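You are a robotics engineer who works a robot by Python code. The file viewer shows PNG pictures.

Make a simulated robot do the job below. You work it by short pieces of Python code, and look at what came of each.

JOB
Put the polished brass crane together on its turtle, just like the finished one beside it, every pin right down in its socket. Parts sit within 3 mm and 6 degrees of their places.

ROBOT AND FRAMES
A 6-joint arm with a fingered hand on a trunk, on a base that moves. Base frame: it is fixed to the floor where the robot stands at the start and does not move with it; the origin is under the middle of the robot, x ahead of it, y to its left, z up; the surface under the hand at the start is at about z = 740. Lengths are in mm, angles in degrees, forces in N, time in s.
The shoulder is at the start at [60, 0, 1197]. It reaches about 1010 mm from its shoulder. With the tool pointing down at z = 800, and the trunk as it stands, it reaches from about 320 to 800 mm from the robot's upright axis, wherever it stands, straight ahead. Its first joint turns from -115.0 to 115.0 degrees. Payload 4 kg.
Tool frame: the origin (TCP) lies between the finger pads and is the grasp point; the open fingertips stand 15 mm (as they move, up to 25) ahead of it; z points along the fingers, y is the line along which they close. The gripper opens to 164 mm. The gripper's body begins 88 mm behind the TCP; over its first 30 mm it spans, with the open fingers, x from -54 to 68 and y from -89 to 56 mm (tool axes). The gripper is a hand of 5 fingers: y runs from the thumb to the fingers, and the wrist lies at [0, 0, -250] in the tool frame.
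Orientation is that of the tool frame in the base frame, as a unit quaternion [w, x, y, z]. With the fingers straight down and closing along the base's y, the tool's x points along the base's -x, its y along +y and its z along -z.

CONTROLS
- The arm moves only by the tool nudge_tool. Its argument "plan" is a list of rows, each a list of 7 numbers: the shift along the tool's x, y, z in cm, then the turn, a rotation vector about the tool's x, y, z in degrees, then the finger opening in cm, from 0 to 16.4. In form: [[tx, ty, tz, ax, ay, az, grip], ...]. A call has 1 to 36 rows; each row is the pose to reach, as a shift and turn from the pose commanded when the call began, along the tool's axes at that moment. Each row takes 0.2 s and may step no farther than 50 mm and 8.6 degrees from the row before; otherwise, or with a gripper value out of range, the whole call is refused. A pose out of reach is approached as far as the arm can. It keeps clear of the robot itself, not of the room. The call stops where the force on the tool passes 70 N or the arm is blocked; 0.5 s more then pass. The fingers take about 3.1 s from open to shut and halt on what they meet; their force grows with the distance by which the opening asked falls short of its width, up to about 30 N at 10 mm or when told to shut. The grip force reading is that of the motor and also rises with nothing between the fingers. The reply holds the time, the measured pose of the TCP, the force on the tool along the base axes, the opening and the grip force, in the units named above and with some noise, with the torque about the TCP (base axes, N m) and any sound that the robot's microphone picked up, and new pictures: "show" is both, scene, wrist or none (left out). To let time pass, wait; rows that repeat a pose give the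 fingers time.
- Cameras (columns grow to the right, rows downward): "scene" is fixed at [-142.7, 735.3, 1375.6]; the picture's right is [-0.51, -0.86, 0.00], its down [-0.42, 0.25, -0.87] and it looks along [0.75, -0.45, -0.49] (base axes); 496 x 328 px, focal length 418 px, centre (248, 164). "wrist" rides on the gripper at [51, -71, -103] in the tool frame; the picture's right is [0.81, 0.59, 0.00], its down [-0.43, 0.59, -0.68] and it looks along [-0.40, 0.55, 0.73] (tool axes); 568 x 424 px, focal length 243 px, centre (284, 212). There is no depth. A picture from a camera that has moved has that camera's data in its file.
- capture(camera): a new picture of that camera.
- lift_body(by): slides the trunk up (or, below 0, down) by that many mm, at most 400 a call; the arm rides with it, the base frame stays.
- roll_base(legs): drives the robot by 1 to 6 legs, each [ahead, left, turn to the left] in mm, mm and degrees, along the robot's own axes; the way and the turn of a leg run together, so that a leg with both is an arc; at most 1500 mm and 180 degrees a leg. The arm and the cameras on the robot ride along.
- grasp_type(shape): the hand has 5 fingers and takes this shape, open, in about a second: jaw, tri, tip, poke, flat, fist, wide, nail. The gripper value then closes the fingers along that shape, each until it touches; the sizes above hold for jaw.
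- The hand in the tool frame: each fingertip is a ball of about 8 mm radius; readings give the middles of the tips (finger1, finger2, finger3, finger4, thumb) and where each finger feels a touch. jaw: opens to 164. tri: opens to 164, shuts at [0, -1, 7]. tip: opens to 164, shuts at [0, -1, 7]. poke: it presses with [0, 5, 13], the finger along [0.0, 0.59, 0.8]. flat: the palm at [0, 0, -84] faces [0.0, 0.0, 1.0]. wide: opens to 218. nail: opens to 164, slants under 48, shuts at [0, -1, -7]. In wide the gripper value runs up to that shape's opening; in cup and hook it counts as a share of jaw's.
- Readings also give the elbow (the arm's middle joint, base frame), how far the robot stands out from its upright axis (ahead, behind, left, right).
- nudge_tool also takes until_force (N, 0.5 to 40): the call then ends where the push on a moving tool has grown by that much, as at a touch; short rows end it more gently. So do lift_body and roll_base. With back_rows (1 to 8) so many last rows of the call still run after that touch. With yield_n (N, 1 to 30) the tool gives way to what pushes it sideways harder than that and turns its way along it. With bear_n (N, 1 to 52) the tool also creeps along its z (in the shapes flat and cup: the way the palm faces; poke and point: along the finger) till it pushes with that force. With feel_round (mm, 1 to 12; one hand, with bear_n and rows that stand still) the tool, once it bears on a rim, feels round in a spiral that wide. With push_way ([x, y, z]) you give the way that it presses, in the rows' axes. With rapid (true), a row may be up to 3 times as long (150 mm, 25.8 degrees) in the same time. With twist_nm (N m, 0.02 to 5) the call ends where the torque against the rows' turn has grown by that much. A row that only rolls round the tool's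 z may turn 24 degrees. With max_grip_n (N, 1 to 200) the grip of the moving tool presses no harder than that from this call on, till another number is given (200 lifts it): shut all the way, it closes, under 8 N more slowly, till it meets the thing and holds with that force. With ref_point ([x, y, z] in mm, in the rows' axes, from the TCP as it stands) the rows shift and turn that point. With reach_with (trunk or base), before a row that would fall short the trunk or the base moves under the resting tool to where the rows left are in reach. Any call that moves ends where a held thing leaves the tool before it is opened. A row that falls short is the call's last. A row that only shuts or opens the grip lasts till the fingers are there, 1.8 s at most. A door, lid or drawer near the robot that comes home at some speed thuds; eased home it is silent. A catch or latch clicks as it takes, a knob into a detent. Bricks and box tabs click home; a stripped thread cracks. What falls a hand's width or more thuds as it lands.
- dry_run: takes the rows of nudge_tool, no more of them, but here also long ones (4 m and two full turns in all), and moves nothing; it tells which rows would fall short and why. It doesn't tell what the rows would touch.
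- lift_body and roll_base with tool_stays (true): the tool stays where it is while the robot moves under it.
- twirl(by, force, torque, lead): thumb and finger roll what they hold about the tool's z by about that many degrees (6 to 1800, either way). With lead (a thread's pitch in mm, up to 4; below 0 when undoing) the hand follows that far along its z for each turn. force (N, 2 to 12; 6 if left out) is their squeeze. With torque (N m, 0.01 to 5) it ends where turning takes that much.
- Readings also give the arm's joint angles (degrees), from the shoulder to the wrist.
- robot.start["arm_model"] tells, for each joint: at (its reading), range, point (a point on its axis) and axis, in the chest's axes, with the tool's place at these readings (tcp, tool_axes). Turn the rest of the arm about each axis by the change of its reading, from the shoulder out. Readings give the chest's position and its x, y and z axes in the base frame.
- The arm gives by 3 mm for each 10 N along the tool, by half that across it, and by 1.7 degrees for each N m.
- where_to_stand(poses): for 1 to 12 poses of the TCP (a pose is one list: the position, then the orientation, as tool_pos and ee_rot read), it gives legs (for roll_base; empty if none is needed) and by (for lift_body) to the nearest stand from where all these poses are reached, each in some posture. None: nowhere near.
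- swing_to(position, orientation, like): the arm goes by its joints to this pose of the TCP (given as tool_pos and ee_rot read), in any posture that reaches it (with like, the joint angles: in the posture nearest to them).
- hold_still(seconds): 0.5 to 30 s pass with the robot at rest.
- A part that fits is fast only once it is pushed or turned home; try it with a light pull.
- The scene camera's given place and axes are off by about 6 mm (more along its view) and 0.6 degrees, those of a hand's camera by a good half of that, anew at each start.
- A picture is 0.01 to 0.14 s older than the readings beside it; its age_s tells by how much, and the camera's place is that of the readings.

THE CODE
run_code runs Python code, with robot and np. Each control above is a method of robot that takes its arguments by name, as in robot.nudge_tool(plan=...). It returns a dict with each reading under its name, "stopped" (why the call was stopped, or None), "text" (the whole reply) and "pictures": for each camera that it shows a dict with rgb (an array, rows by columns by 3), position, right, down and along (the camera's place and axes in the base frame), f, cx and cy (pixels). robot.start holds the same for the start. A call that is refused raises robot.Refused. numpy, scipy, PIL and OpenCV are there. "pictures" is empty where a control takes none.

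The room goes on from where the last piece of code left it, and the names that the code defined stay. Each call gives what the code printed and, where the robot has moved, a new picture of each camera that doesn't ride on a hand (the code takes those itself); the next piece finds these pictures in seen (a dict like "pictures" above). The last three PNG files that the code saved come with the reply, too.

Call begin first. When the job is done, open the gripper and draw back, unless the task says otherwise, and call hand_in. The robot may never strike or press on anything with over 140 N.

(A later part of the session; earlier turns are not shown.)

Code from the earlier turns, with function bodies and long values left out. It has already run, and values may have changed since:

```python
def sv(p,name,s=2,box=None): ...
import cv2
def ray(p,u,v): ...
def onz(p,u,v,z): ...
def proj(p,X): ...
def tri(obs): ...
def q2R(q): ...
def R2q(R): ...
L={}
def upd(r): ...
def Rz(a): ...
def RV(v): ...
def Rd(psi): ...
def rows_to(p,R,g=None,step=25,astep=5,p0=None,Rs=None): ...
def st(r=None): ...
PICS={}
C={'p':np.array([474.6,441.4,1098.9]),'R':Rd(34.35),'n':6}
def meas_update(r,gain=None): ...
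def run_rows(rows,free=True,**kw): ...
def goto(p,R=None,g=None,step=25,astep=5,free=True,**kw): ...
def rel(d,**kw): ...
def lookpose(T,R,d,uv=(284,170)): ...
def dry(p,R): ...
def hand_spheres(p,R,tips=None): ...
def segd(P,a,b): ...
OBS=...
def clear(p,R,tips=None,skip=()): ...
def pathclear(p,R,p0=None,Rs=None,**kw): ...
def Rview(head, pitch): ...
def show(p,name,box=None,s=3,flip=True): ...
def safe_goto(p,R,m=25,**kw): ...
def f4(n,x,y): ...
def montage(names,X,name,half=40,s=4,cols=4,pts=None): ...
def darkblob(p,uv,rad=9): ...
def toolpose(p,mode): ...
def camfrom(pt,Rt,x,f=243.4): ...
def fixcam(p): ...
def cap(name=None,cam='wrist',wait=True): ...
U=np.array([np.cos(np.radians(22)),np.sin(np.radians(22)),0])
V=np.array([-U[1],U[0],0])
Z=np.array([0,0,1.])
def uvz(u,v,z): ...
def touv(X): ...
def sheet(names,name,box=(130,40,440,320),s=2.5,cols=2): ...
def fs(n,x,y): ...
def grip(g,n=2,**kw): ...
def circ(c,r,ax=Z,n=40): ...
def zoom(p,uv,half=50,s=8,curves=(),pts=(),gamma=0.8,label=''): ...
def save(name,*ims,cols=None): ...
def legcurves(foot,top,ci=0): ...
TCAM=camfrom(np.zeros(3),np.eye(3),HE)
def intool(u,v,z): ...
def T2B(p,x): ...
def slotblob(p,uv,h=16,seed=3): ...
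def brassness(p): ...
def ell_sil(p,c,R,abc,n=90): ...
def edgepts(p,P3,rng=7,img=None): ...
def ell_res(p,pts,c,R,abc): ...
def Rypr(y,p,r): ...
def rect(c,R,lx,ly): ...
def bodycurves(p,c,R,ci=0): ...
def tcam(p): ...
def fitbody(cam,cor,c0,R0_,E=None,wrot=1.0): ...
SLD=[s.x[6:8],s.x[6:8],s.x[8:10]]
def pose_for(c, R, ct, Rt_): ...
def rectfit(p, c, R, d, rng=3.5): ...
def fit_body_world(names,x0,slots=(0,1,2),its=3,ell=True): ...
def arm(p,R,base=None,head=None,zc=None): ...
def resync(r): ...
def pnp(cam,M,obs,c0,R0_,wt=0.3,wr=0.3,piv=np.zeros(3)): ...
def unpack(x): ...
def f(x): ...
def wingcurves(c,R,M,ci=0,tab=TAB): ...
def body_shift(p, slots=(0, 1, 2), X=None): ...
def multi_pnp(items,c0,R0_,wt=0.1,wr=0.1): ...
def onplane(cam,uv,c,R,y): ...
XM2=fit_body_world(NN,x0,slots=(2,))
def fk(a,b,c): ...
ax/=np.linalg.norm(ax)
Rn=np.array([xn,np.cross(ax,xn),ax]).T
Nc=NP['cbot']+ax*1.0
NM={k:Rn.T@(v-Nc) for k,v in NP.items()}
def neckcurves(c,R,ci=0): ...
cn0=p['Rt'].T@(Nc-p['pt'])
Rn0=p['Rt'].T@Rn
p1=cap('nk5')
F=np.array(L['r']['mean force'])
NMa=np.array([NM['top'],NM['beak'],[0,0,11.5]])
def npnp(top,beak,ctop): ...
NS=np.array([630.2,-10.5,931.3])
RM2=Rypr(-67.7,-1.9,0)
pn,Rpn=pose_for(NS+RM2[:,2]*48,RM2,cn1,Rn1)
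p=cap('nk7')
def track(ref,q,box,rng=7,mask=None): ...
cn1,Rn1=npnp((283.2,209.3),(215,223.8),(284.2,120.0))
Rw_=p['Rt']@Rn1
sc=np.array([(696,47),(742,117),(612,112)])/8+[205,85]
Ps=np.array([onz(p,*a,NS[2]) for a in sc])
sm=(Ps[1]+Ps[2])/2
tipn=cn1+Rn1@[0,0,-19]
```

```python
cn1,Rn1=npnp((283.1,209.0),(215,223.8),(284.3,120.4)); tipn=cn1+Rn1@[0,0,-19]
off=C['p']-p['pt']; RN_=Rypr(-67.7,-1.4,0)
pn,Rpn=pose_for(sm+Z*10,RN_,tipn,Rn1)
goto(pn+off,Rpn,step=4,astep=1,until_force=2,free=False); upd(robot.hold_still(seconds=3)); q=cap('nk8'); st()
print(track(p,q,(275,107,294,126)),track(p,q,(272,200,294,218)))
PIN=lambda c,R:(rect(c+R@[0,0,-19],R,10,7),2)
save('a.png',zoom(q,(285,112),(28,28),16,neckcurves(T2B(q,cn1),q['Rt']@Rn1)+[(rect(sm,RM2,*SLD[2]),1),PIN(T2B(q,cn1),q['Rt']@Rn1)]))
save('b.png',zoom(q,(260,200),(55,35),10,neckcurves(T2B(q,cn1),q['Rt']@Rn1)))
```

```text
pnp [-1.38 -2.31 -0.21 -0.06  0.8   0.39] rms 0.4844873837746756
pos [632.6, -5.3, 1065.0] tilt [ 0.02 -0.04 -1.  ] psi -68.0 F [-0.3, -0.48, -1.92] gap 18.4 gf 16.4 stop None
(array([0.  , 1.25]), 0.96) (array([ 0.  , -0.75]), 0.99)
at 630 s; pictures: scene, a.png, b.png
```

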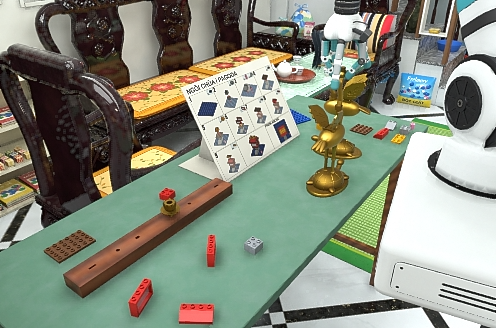

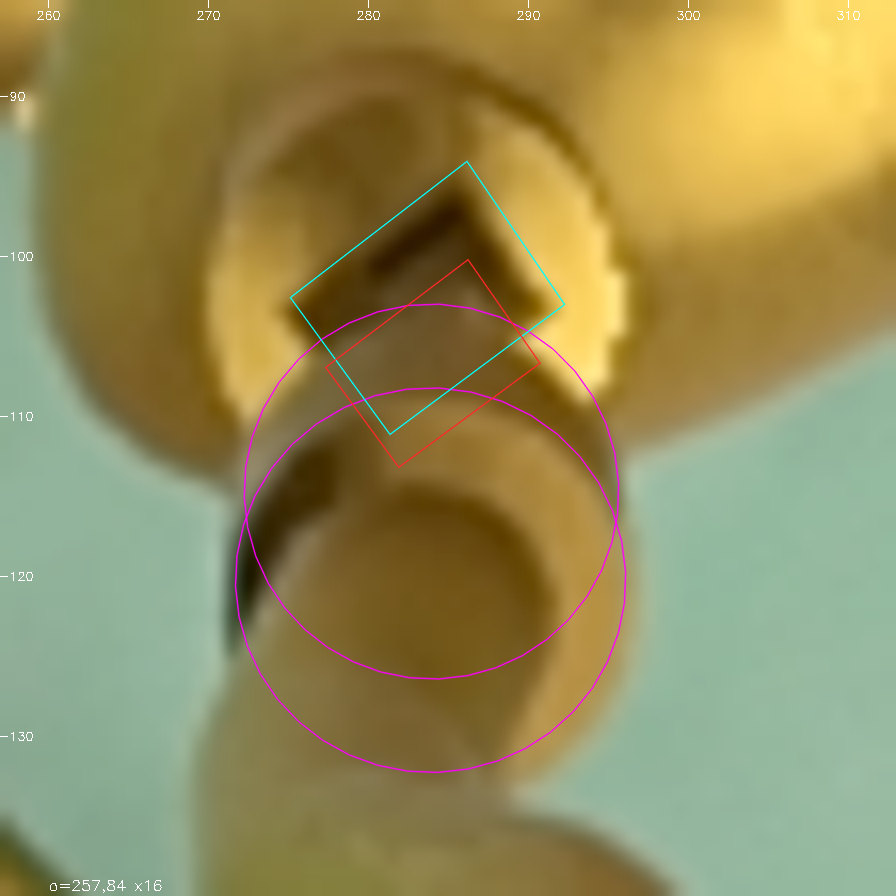

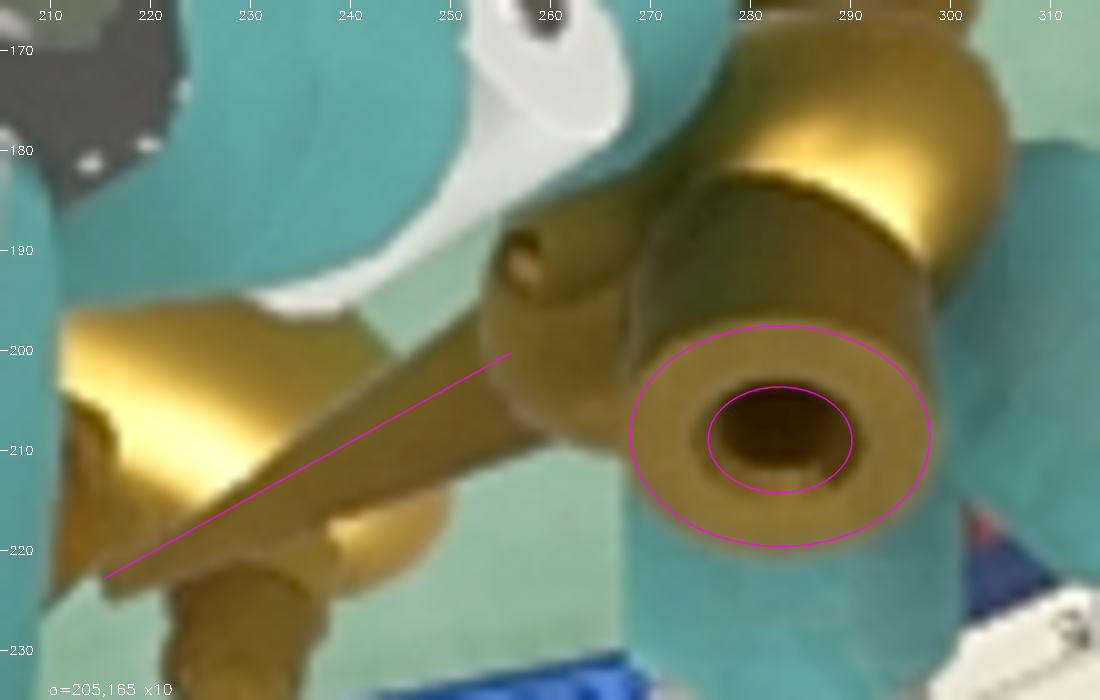

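```python
cn1,Rn1=npnp((283.0,208.7),(215,223.8),(284.5,121.1)); tipn=cn1+Rn1@[0,0,-19]
sm=onz(q,282.9,103.6,NS[2]); e=sm-T2B(q,tipn); print(e)
rel([e[0]*0.9,e[1]*0.9-0.25,e[2]+4],step=2,until_force=2,free=False); upd(robot.hold_still(seconds=2)); q1=cap('nk9'); st()
a1=zoom(q1,(285,112),(24,24),16,neckcurves(T2B(q1,cn1),q1['Rt']@Rn1)[1:2]+[(rect(T2B(q1,tipn)-Z*4,RM2,*SLD[2]),1),PIN(T2B(q1,cn1),q1['Rt']@Rn1)])
save('a.png',a1)
```

```text
pnp [-1.35 -2.36 -0.2   0.35  0.66  0.4 ] rms 0.4333200953752494
[-0.39 -1.52 -9.88]
pos [632.4, -9.0, 1060.4] tilt [ 0.02 -0.04 -1.  ] psi -68.0 F [0.04, 0.16, -2.05] gap 18.4 gf 16.3 stop None
at 633 s; pictures: scene, a.png
```

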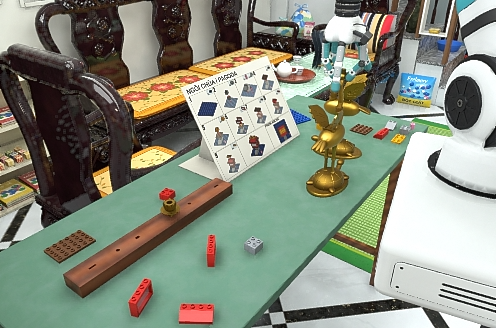

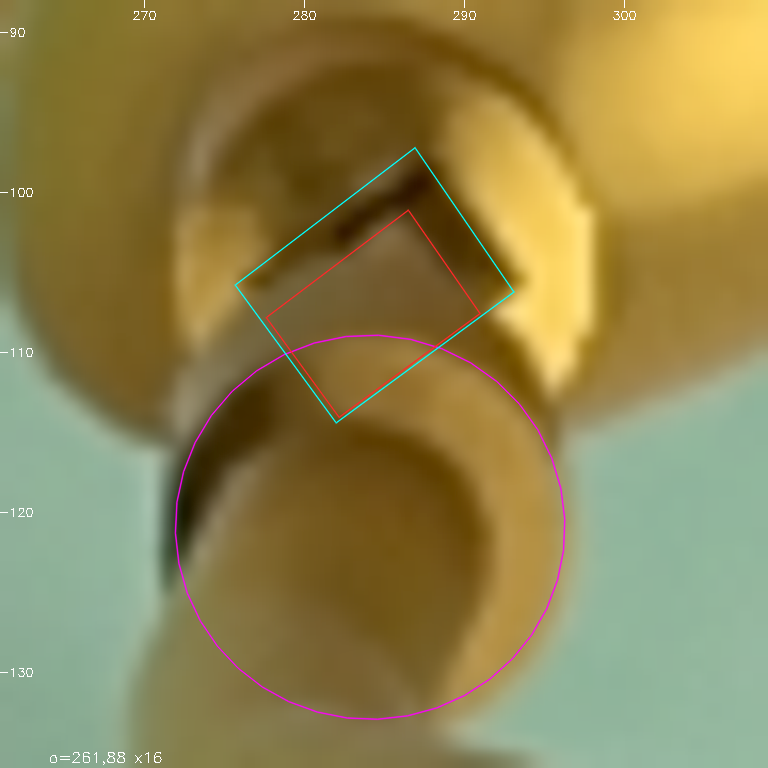

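```python
rel([-0.15,0.5,0],step=1,free=False)
r=rel([0,0,-11],step=1.2,until_force=1.8,free=False); q2=cap('nk10'); st(); print('collar over socket',RM2.T@(T2B(q2,cn1)-NS))
save('a.png',zoom(q2,(285,115),(30,30),12,neckcurves(T2B(q2,cn1),q2['Rt']@Rn1)[1:2]+[(circ(NS,11.5),1)]))
```

```text
pos [633.8, -6.8, 1050.3] tilt [ 0.02 -0.04 -1.  ] psi -68.0 F [-0.01, 0.23, -1.88] gap 18.4 gf 16.4 stop None
collar over socket [-0.53  0.9  12.74]
at 637 s; pictures: scene, a.png
```

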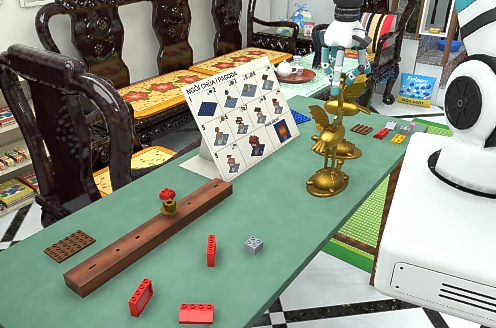

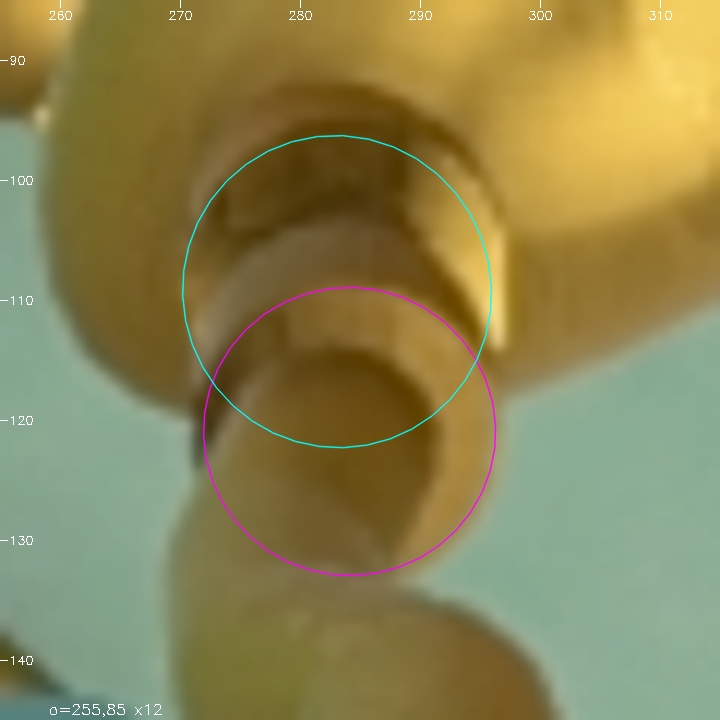

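```python
r=rel([0,0,-17],step=1.2,until_force=3.5,free=False); q3=cap('nk11'); st(); print('collar over socket',RM2.T@(T2B(q3,cn1)-NS))
save('a.png',zoom(q3,(285,135),(50,50),8,neckcurves(T2B(q3,cn1),q3['Rt']@Rn1)[1:2]+[(circ(NS,11.5),1)]+bodycurves(q3,XM2[:3],RM2,1)[:1]))
```

```text
pos [632.6, -6.7, 1032.7] tilt [ 0.02 -0.04 -1.  ] psi -67.9 F [-0.09, -0.45, -0.58] gap 18.5 gf 16.0 stop None
collar over socket [-1.11  0.1  -4.3 ]
at 641 s; pictures: scene, a.png
```

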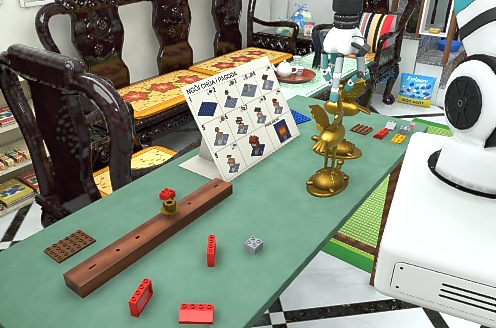

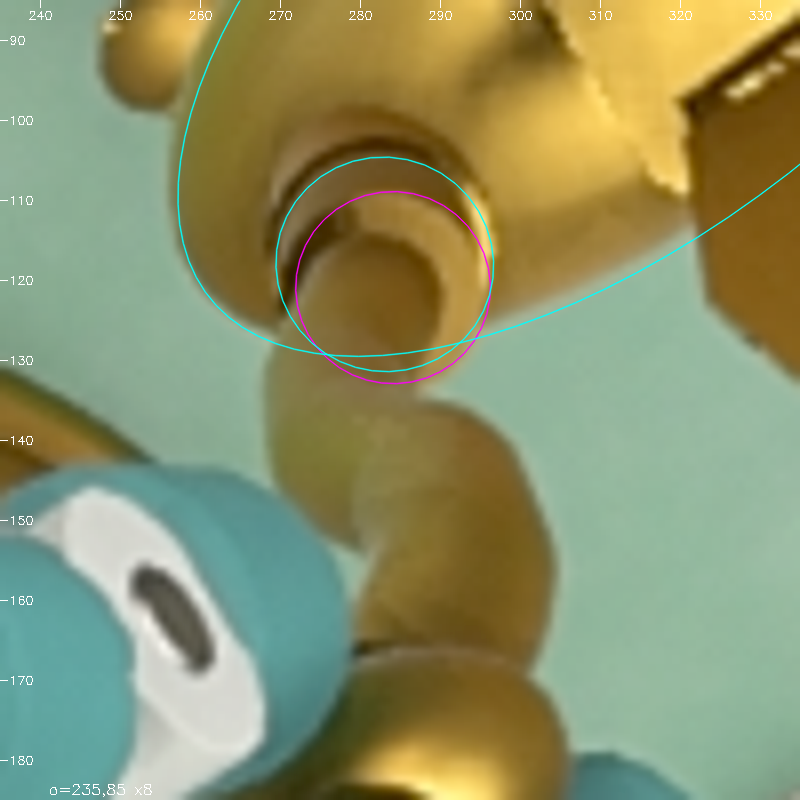

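```python
for k in range(4):
    r=rel([0,0,-0.8],step=0.8,free=False); q4=cap('nk12'); st()
    if L['r']['mean force'][2]>2.5: break
save('a.png',zoom(q4,(285,135),(50,50),8,neckcurves(T2B(q4,cn1),q4['Rt']@Rn1)[1:2]+[(circ(NS,11.5),1)]+bodycurves(q4,XM2[:3],RM2,1)[:1]))
```

```text
pos [632.9, -6.5, 1032.2] tilt [ 0.02 -0.04 -1.  ] psi -67.9 F [0.39, -0.35, 1.68] gap 18.1 gf 16.0 stop None
pos [632.6, -5.8, 1031.6] tilt [ 0.02 -0.04 -1.  ] psi -67.9 F [0.23, -0.13, 2.01] gap 18.5 gf 15.9 stop None
pos [632.7, -5.8, 1031.7] tilt [ 0.02 -0.04 -1.  ] psi -67.9 F [0.13, -0.52, 2.1] gap 18.7 gf 15.9 stop None
pos [630.9, -6.5, 1031.0] tilt [ 0.02 -0.04 -1.  ] psi -67.9 F [-0.1, -0.28, 1.31] gap 19.2 gf 16.0 stop None
at 645 s; pictures: scene, a.png
```

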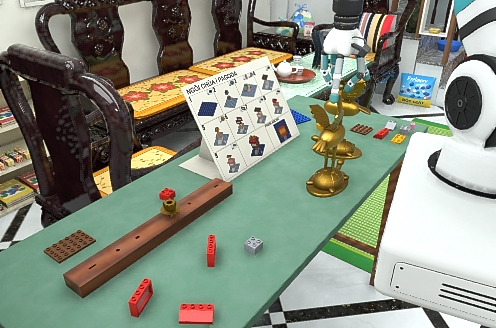

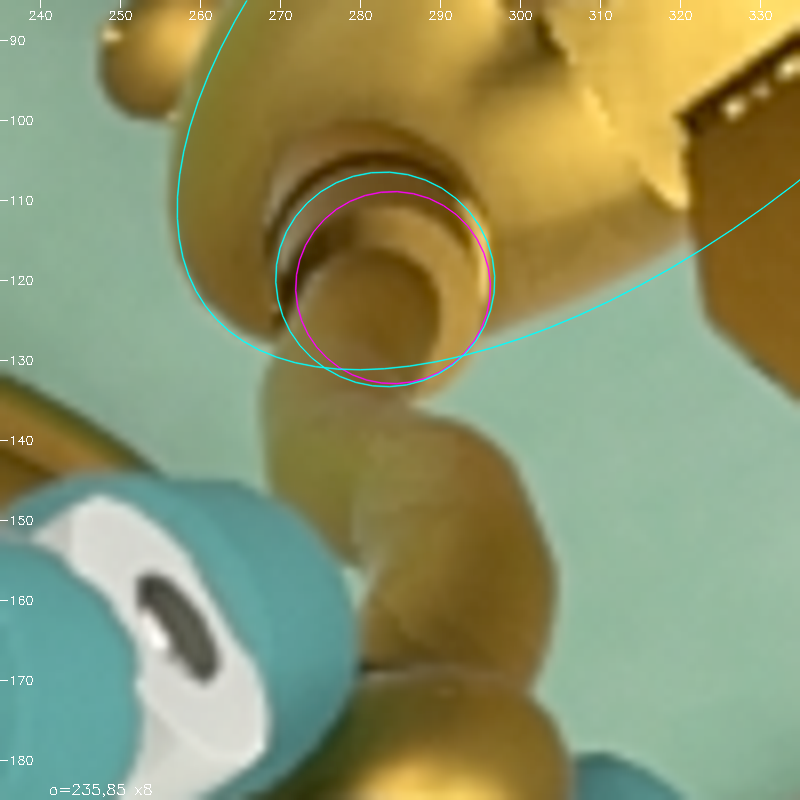

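```python
rel([0,0,0.8],step=0.8,free=False); grip(2.8,2); grip(4.5,2); p=cap('nk13'); st(); print(L['r'].get('touch'))
rel([0,0,60],step=8,until_force=3); p=cap('h0'); st()
HT=np.array([631,-9,1047.5])
OBS['myneck']=(NS,HT,17); OBS['mybeak']=(HT-Z*22,HT-Z*23-V*57,6); del OBS['neck'],OBS['beak']
rel([0,0,20]); grip(14,3)
i=1
for head,pitch,T,d,uv in [(22,12,HT-Z*50,270,(284,170)),(75,0,HT-Z*20,230,(284,150)),(-68,0,HT-Z*20,230,(284,150)),(-30,15,HT-Z*50,280,(284,170))]:
    R=Rview(head,pitch); p=lookpose(T,R,d,uv)
    try:
        safe_goto(p,R,m=15); cap('h%d'%i); print(i,p)
    except Exception as e: print(i,p,str(e)[:100])
    i+=1
HN=['h%d'%i for i in range(5) if 'h%d'%i in PICS]
Nc2=NS-Z*2
save('a.png',*[zoom(PICS[n],proj(PICS[n],HT-Z*50-V*10),(60,75),5,neckcurves(Nc2,Rz(-68))+bodycurves(PICS[n],XM2[:3],RM2,1)[:1],label=n) for n in HN],cols=3)
```

```text
pos [632.5, -5.2, 1029.1] tilt [ 0.02 -0.04 -1.  ] psi -68.0 F [0.04, 0.03, 0.08] gap 46.1 gf 0.0 stop None
None
pos [632.4, -5.6, 1088.2] tilt [ 0.02 -0.04 -1.  ] psi -68.0 F [0.02, 0.07, -0.1] gap 46.1 gf 0.0 stop None
1 [ 553.86  -40.11 1106.24]
2 [ 625.37  -29.8  1126.69]
3 [ 622.98   11.   1126.69]
4 [ 547.75   39.13 1108.46]
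at 671 s; pictures: scene, a.png
```

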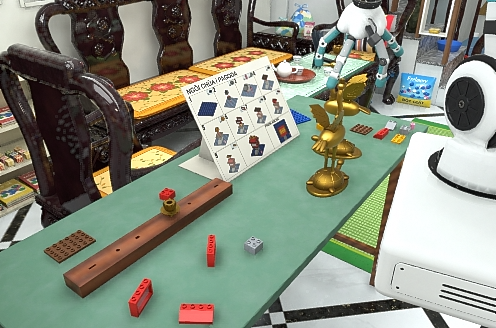

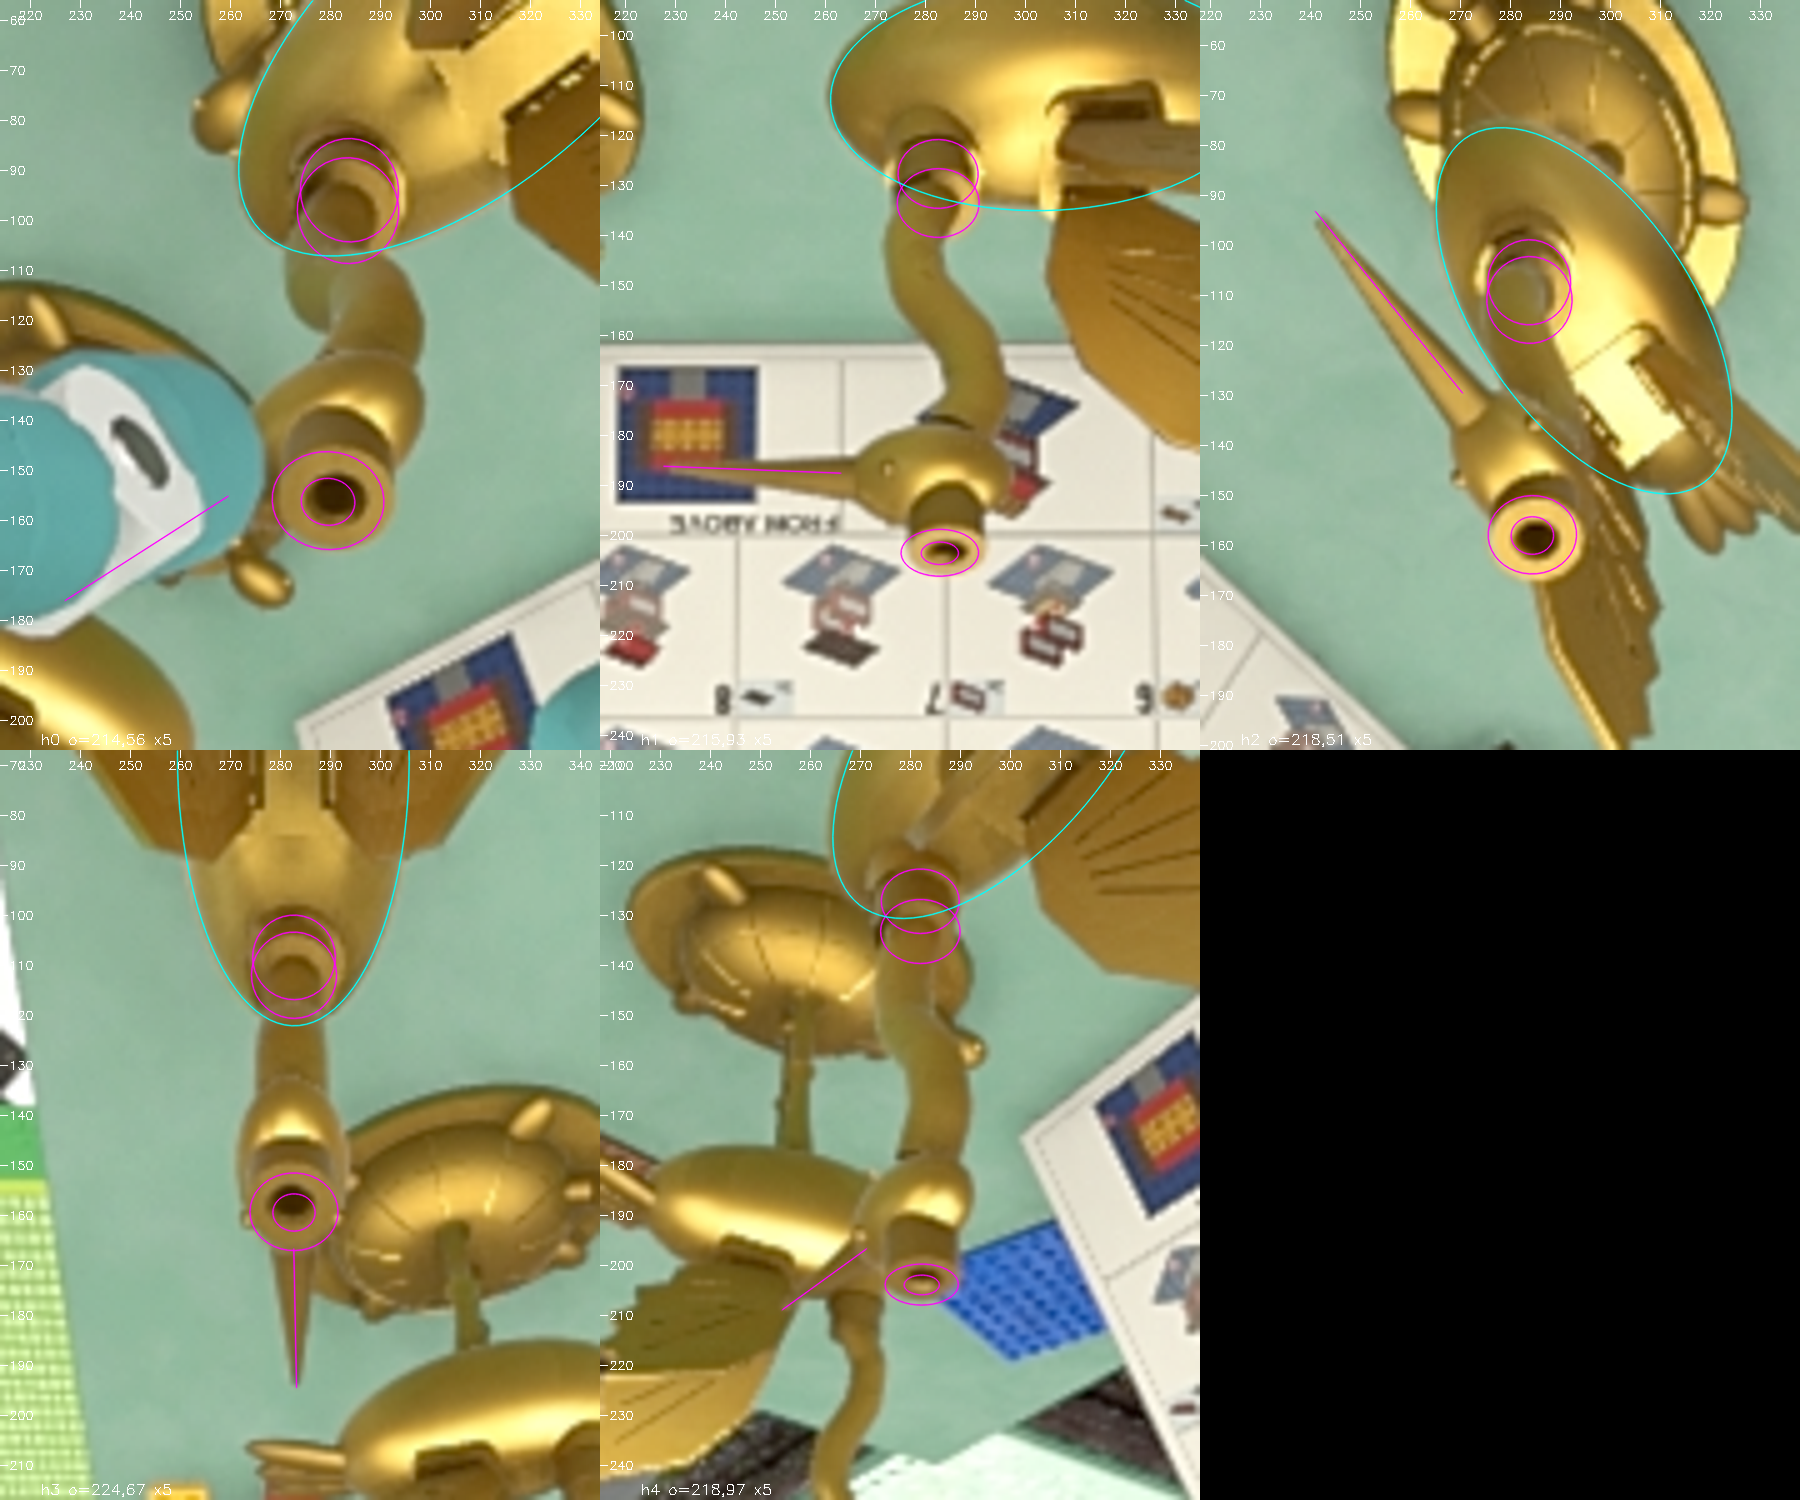

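```python
o=[(PICS['h0'],214+333/5,56+497/5),(PICS['h1'],215+348/5,93+550/5),(PICS['h2'],218+336/5,51+540/5),(PICS['h3'],224+292/5,67+457/5),(PICS['h4'],218+324/5,97+531/5)]
HT,e=tri(o); print(HT,touv(HT),e)
safe_goto(uvz(600,-50,1130),Rview(0,0),m=15)
T=uvz(796.5,192.7,795)
for i,(head,pitch,d,uv) in enumerate([(22,25,190,(284,200)),(-50,5,190,(284,170)),(90,5,190,(284,170))]):
    R=Rview(head,pitch); p=lookpose(T,R,d,uv)
    try:
        if i==0: safe_goto(p+Z*100,R,m=15)
        safe_goto(p,R,m=12); cap('cp%d'%i); print(i,p)
    except Exception as e: print(i,p,str(e)[:100])
CN=[n for n in PICS if n.startswith('cp')]
save('a.png',*[zoom(PICS[n],proj(PICS[n],T),(40,42),8,label=n) for n in CN],cols=3)
```

```text
[ 629.54   -9.52 1047.55] [ 580.14 -244.65 1047.55] [array([ 0.2, -0.3]), array([-0.4,  0.3]), array([ 0.3, -0.2]), array([ 0.1, -0.2]), array([0.1, 0. ])]
0 [620.91 458.76 819.32]
1 [653.3  492.64 849.82]
2 [666.26 456.72 849.82]
at 691 s; pictures: scene, a.png
```

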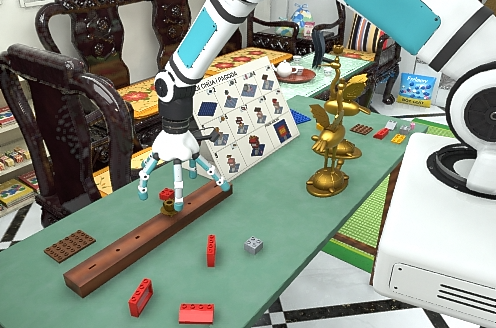

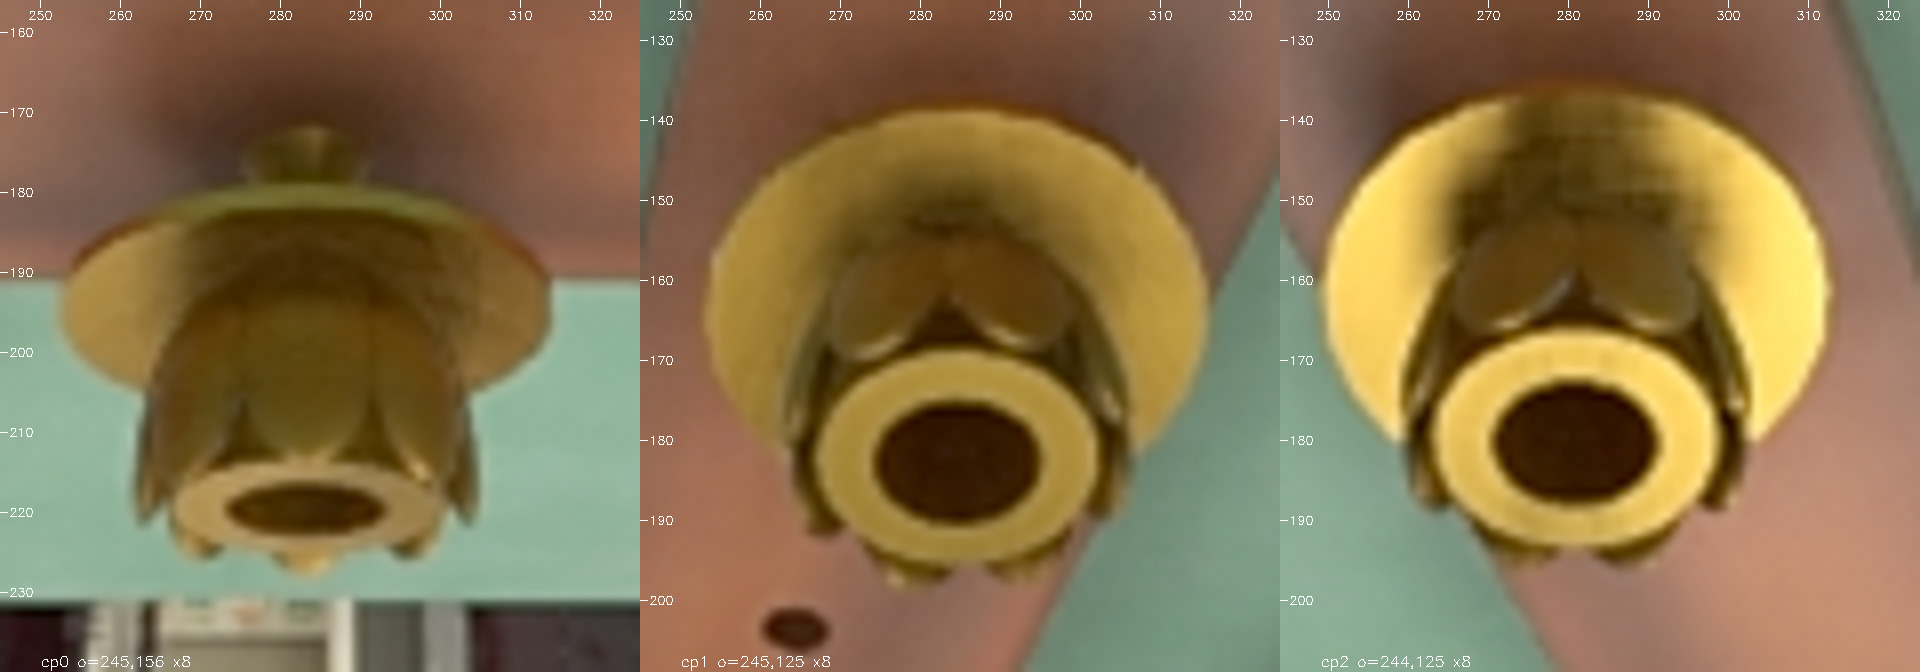

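```python
def fc(a,b,c): return [(PICS['cp0'],245+a[0]/8,156+a[1]/8),(PICS['cp1'],245+(b[0]-640)/8,125+b[1]/8),(PICS['cp2'],244+(c[0]-1280)/8,125+c[1]/8)]
CT,e=tri(fc((305,510),(958,464),(1577,445))); print(CT,touv(CT),e)
CD,e=tri(fc((306,316),(958,318),(1575,302))); print(CD,touv(CD),e)
CUP=[(0,13),(0,7.5),(-19.5,24),(-39,6)]
def cupcurves(c,R,ci=0): return [(circ(c+R[:,2]*h,r,R[:,2]),ci) for h,r in CUP]
save('a.png',*[zoom(PICS[n],proj(PICS[n],T),(40,42),8,cupcurves(CT,np.eye(3)),label=n) for n in CN],cols=3)
grip(5.5,3); Rgc=Rd(-68); pgc=CT+Z*(-7+6.5)
safe_goto(pgc+Z*60,Rgc,m=10); goto(pgc+Z*30,Rgc,step=8,until_force=3); p=cap('cp3'); st()
save('b.png',zoom(p,proj(p,CT),(60,50),8,cupcurves(CT,np.eye(3))))
```

```text
[667.8  476.15 812.05] [797.54 191.32 812.05] [array([-0. , -0.5]), array([0.8, 0.8]), array([0.8, 0. ])]
[667.96 476.37 791.15] [797.77 191.46 791.15] [array([ 0. , -1.1]), array([0.8, 1.2]), array([0.8, 0.5])]
pos [667.5, 474.9, 842.0] tilt [ 0.01 -0.   -1.  ] psi -67.8 F [-0.15, 0.21, 0.08] gap 56.0 gf 0.1 stop None
at 700 s; pictures: scene, a.png, b.png
```

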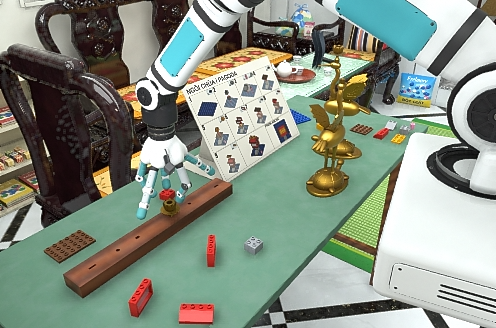

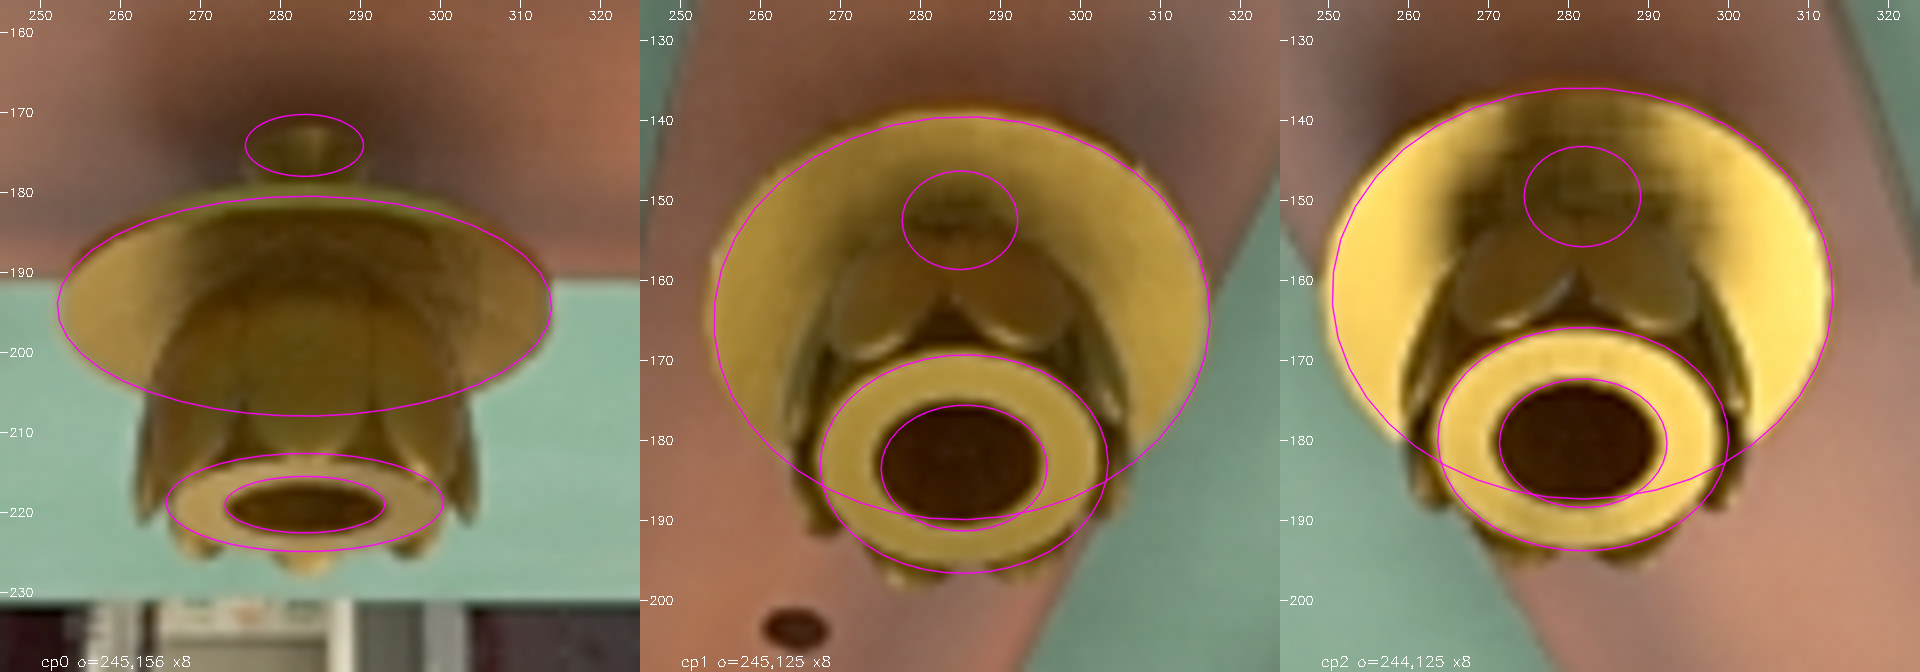

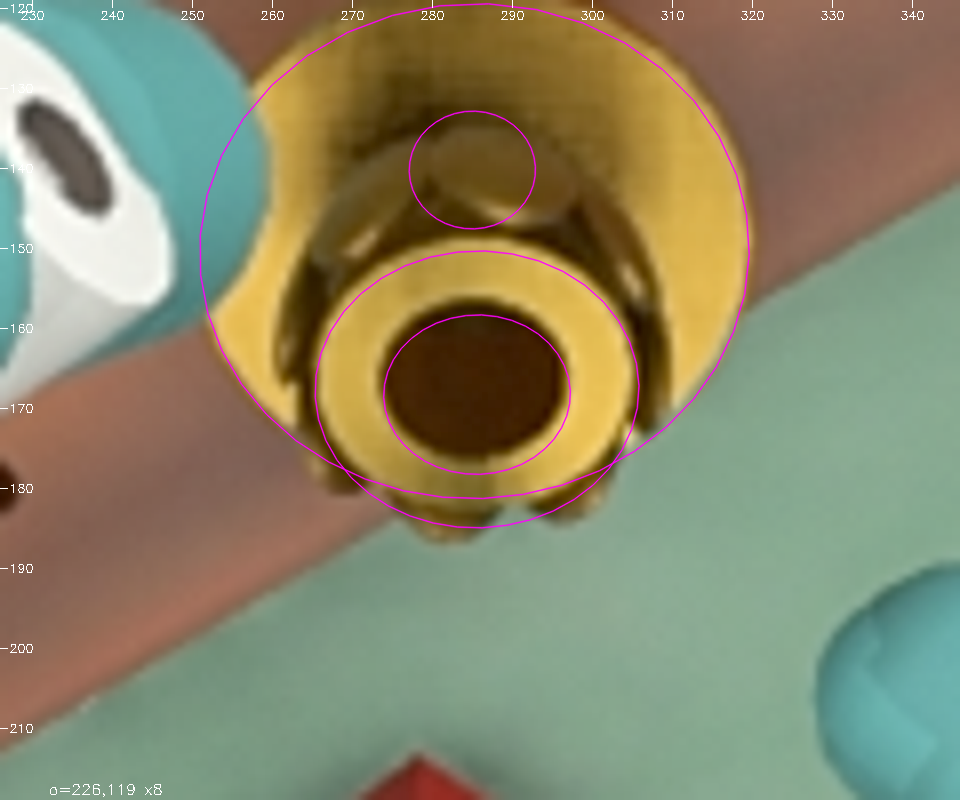

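```python
CT2=onz(p,285.0,166.3,811.3); print(CT2); off=C['p']-p['pt']
goto(np.array([CT2[0],CT2[1],811])+off,Rgc,step=5,until_force=3,free=False); p=cap('cp4'); st(); print(L['r'].get('touch'))
grip(3.8,2); r=grip(0.0,3,max_grip_n=14); p1=cap('cp5'); st(); print(L['r'].get('touch'))
F=np.array(L['r']['mean force'])
if np.linalg.norm(F)<5:
    rel([0,0,8],step=2,until_force=4); st(); rel([0,0,32],step=4,until_force=4); upd(robot.hold_still(seconds=1)); p2=cap('cp6'); st(); print(L['r'].get('touch'))
    cc0=p['Rt'].T@(CT2-p['pt']); Rc0=p['Rt'].T; print(cc0)
    save('a.png',*[zoom(tcam(q),(284,172),(48,55),6,cupcurves(cc0,Rc0)) for q in(p,p1,p2)])
    Ssc=cap(cam='scene',wait=False); save('b.png',zoom(Ssc,(170,200),(22,24),16))
```

```text
[666.45 476.06 811.3 ]
pos [667.1, 475.8, 810.8] tilt [ 0.01 -0.   -1.  ] psi -67.8 F [-0.1, 0.03, 0.31] gap 56.0 gf 0.0 stop None
None
pos [667.1, 475.8, 810.5] tilt [ 0.01 -0.   -1.  ] psi -67.8 F [0.02, 0.27, -0.06] gap 29.2 gf 13.5 stop None
[None, [9.5, 13.2, 6.4], [-8.8, 12.9, 4.9], None, [0.3, -15.0, 5.1]]
pos [666.1, 477.4, 818.6] tilt [ 0.01 -0.   -1.  ] psi -67.8 F [0.7, -0.9, -1.0] gap 29.2 gf 13.9 stop None
pos [666.3, 477.4, 850.3] tilt [ 0.01 -0.   -1.  ] psi -67.8 F [0.32, -0.29, -1.05] gap 29.1 gf 13.8 stop None
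[None, [8.9, 12.9, 4.9], [-8.9, 13.8, 5.0], None, [0.1, -16.5, 6.0]]
[-0.04 -0.42 -0.7 ]
at 711 s; pictures: scene, a.png, b.png
```

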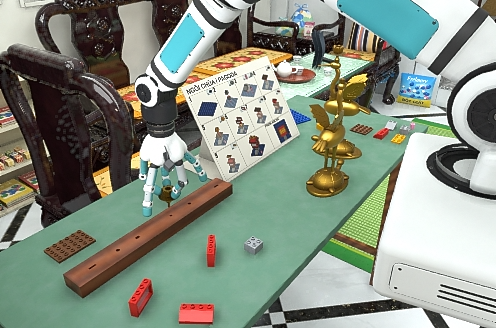

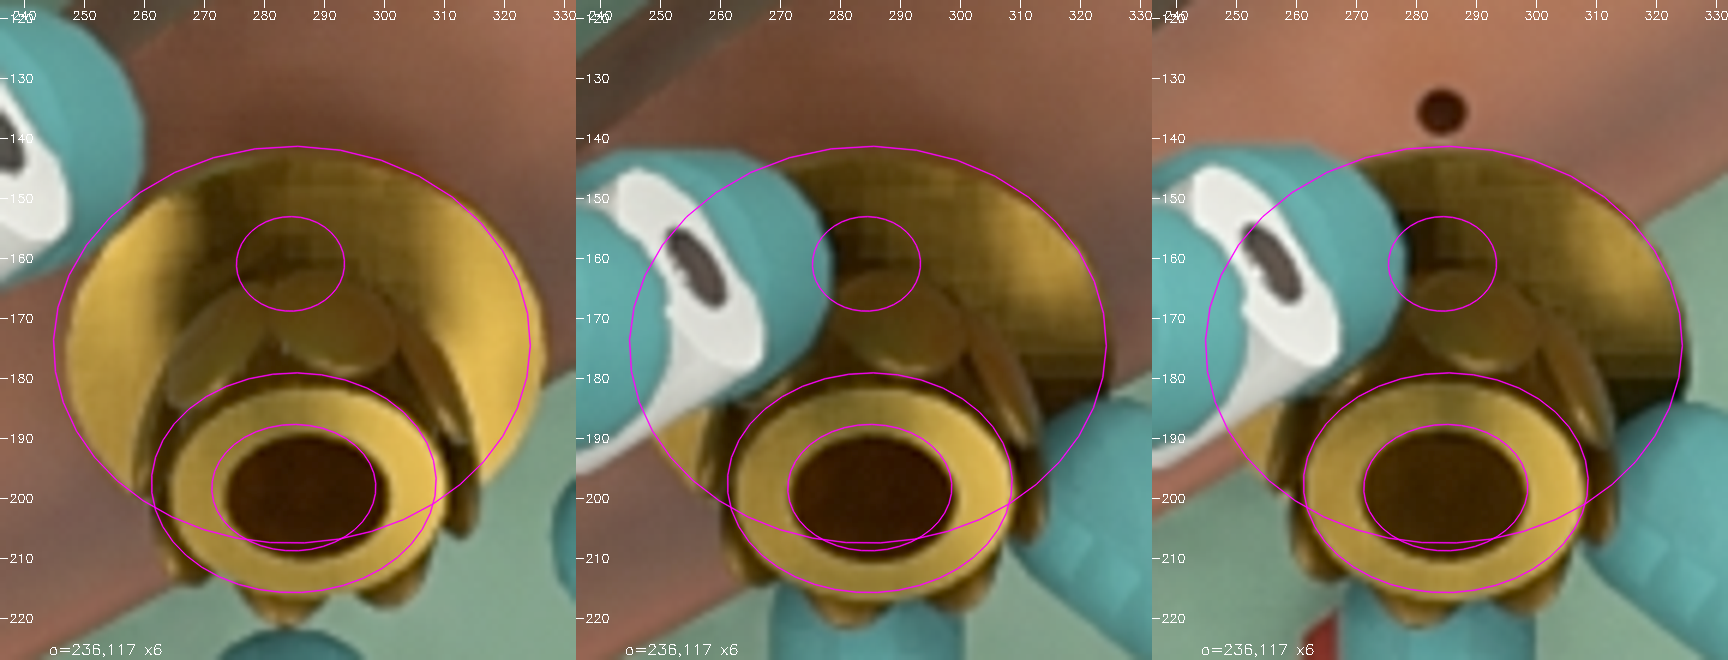

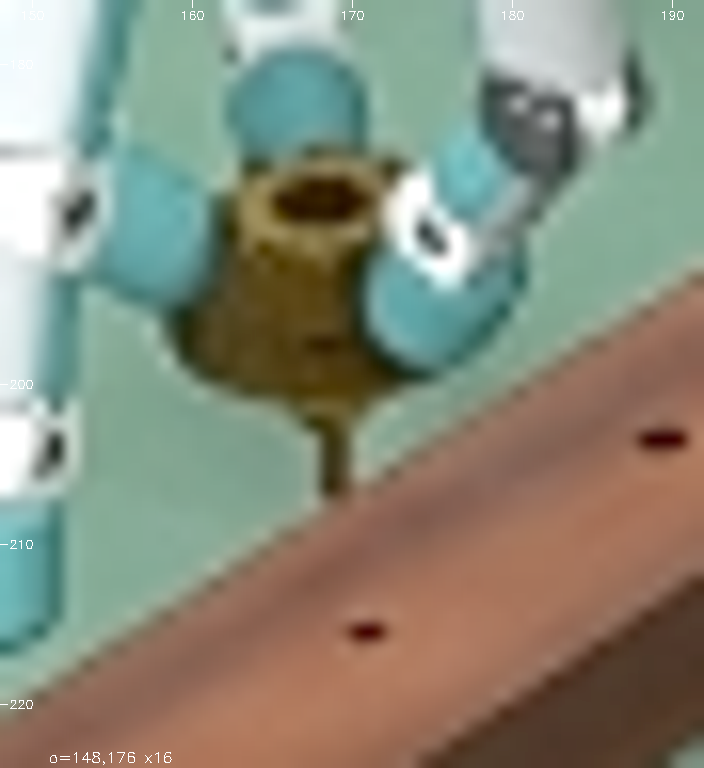

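```python
cc1=intool(285.0,199.8,-0.7); hole_t=intool(284.3,135.5,-0.7+39.3+40); print(cc1,hole_t,p2['Rt'].T@Z)
tipc=np.array([(cc1[0]+hole_t[0])/2,(cc1[1]+hole_t[1])/2,54.6])
pc=HT+Z*24-Rgc@tipc; print(pc,arm(pc,Rgc),clear(pc-Z*40,Rgc,skip=('myneck',)))
goto(C['p']+Z*100-U*30,step=12); goto(uvz(680,50,1165),step=20); goto([pc[0],pc[1],1165],Rgc,step=15); goto(pc,Rgc,step=6,until_force=3); upd(robot.hold_still(seconds=1.5)); p=cap('cp7'); st()
save('a.png',zoom(p,(280,165),(55,55),9,cupcurves(T2B(p,cc1),p['Rt']@Rc0)[:3]+[(circ(HT,4.1),1),(circ(HT,7.5),1),(circ(T2B(p,tipc)-Z*24,4.1),2)]))
```

```text
[-0.5   0.25 -0.7 ] [-0.39  0.41 78.6 ] [-0.  0. -1.]
[ 629.07   -9.23 1126.15] (585, 66) ('mybeak', 43)
pos [628.3, -6.0, 1127.2] tilt [-0. -0. -1.] psi -68.0 F [-0.24, 0.34, -1.25] gap 29.1 gf 14.2 stop None
at 727 s; pictures: scene, a.png
```

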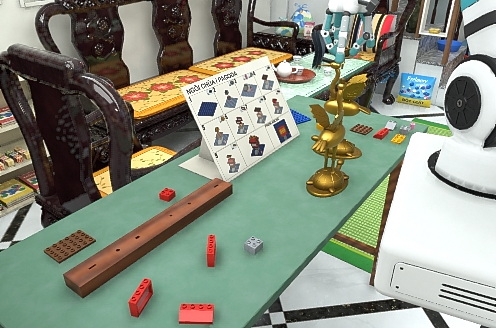

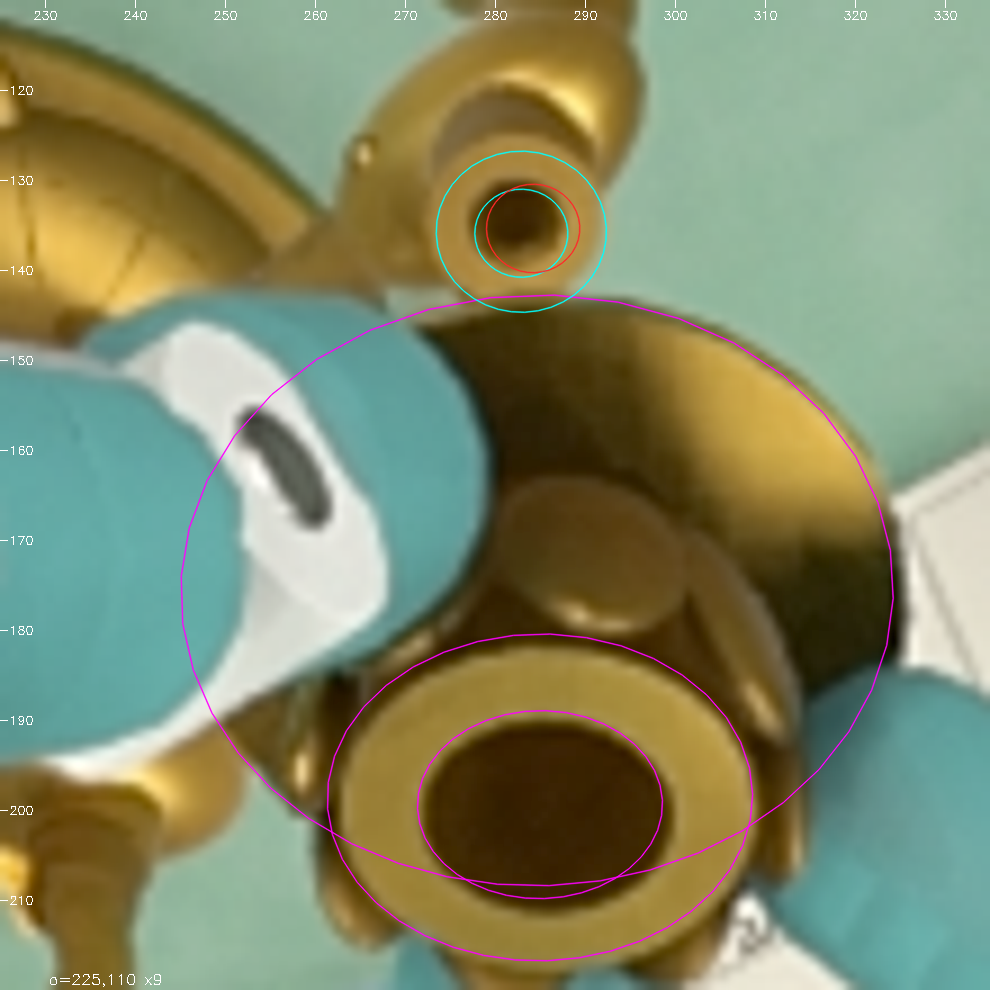

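```python
tipc=tipc+np.array([0.15,0.1,0]); sm=onz(p,282.7,134.8,HT[2]); e=sm-T2B(p,tipc); print(e)
rel([e[0]*0.85,e[1]*0.85,e[2]+14],step=3,until_force=2,free=False); upd(robot.hold_still(seconds=1.5)); q=cap('cp8'); st()
hh=T2B(q,tipc)[2]-HT[2]; print(hh)
save('a.png',zoom(q,(284,140),(30,26),16,cupcurves(T2B(q,cc1),q['Rt']@Rc0)[2:3]+[(circ(T2B(q,tipc)-Z*hh,4.1),2),(circ(T2B(q,tipc)-Z*hh,7.5),2)]))
```

```text
[ -0.71  -1.26 -24.32]
pos [628.9, -9.6, 1116.3] tilt [-0. -0. -1.] psi -68.0 F [-0.02, -0.1, -1.08] gap 29.1 gf 14.3 stop None
13.957356530120023
at 730 s; pictures: scene, a.png
```

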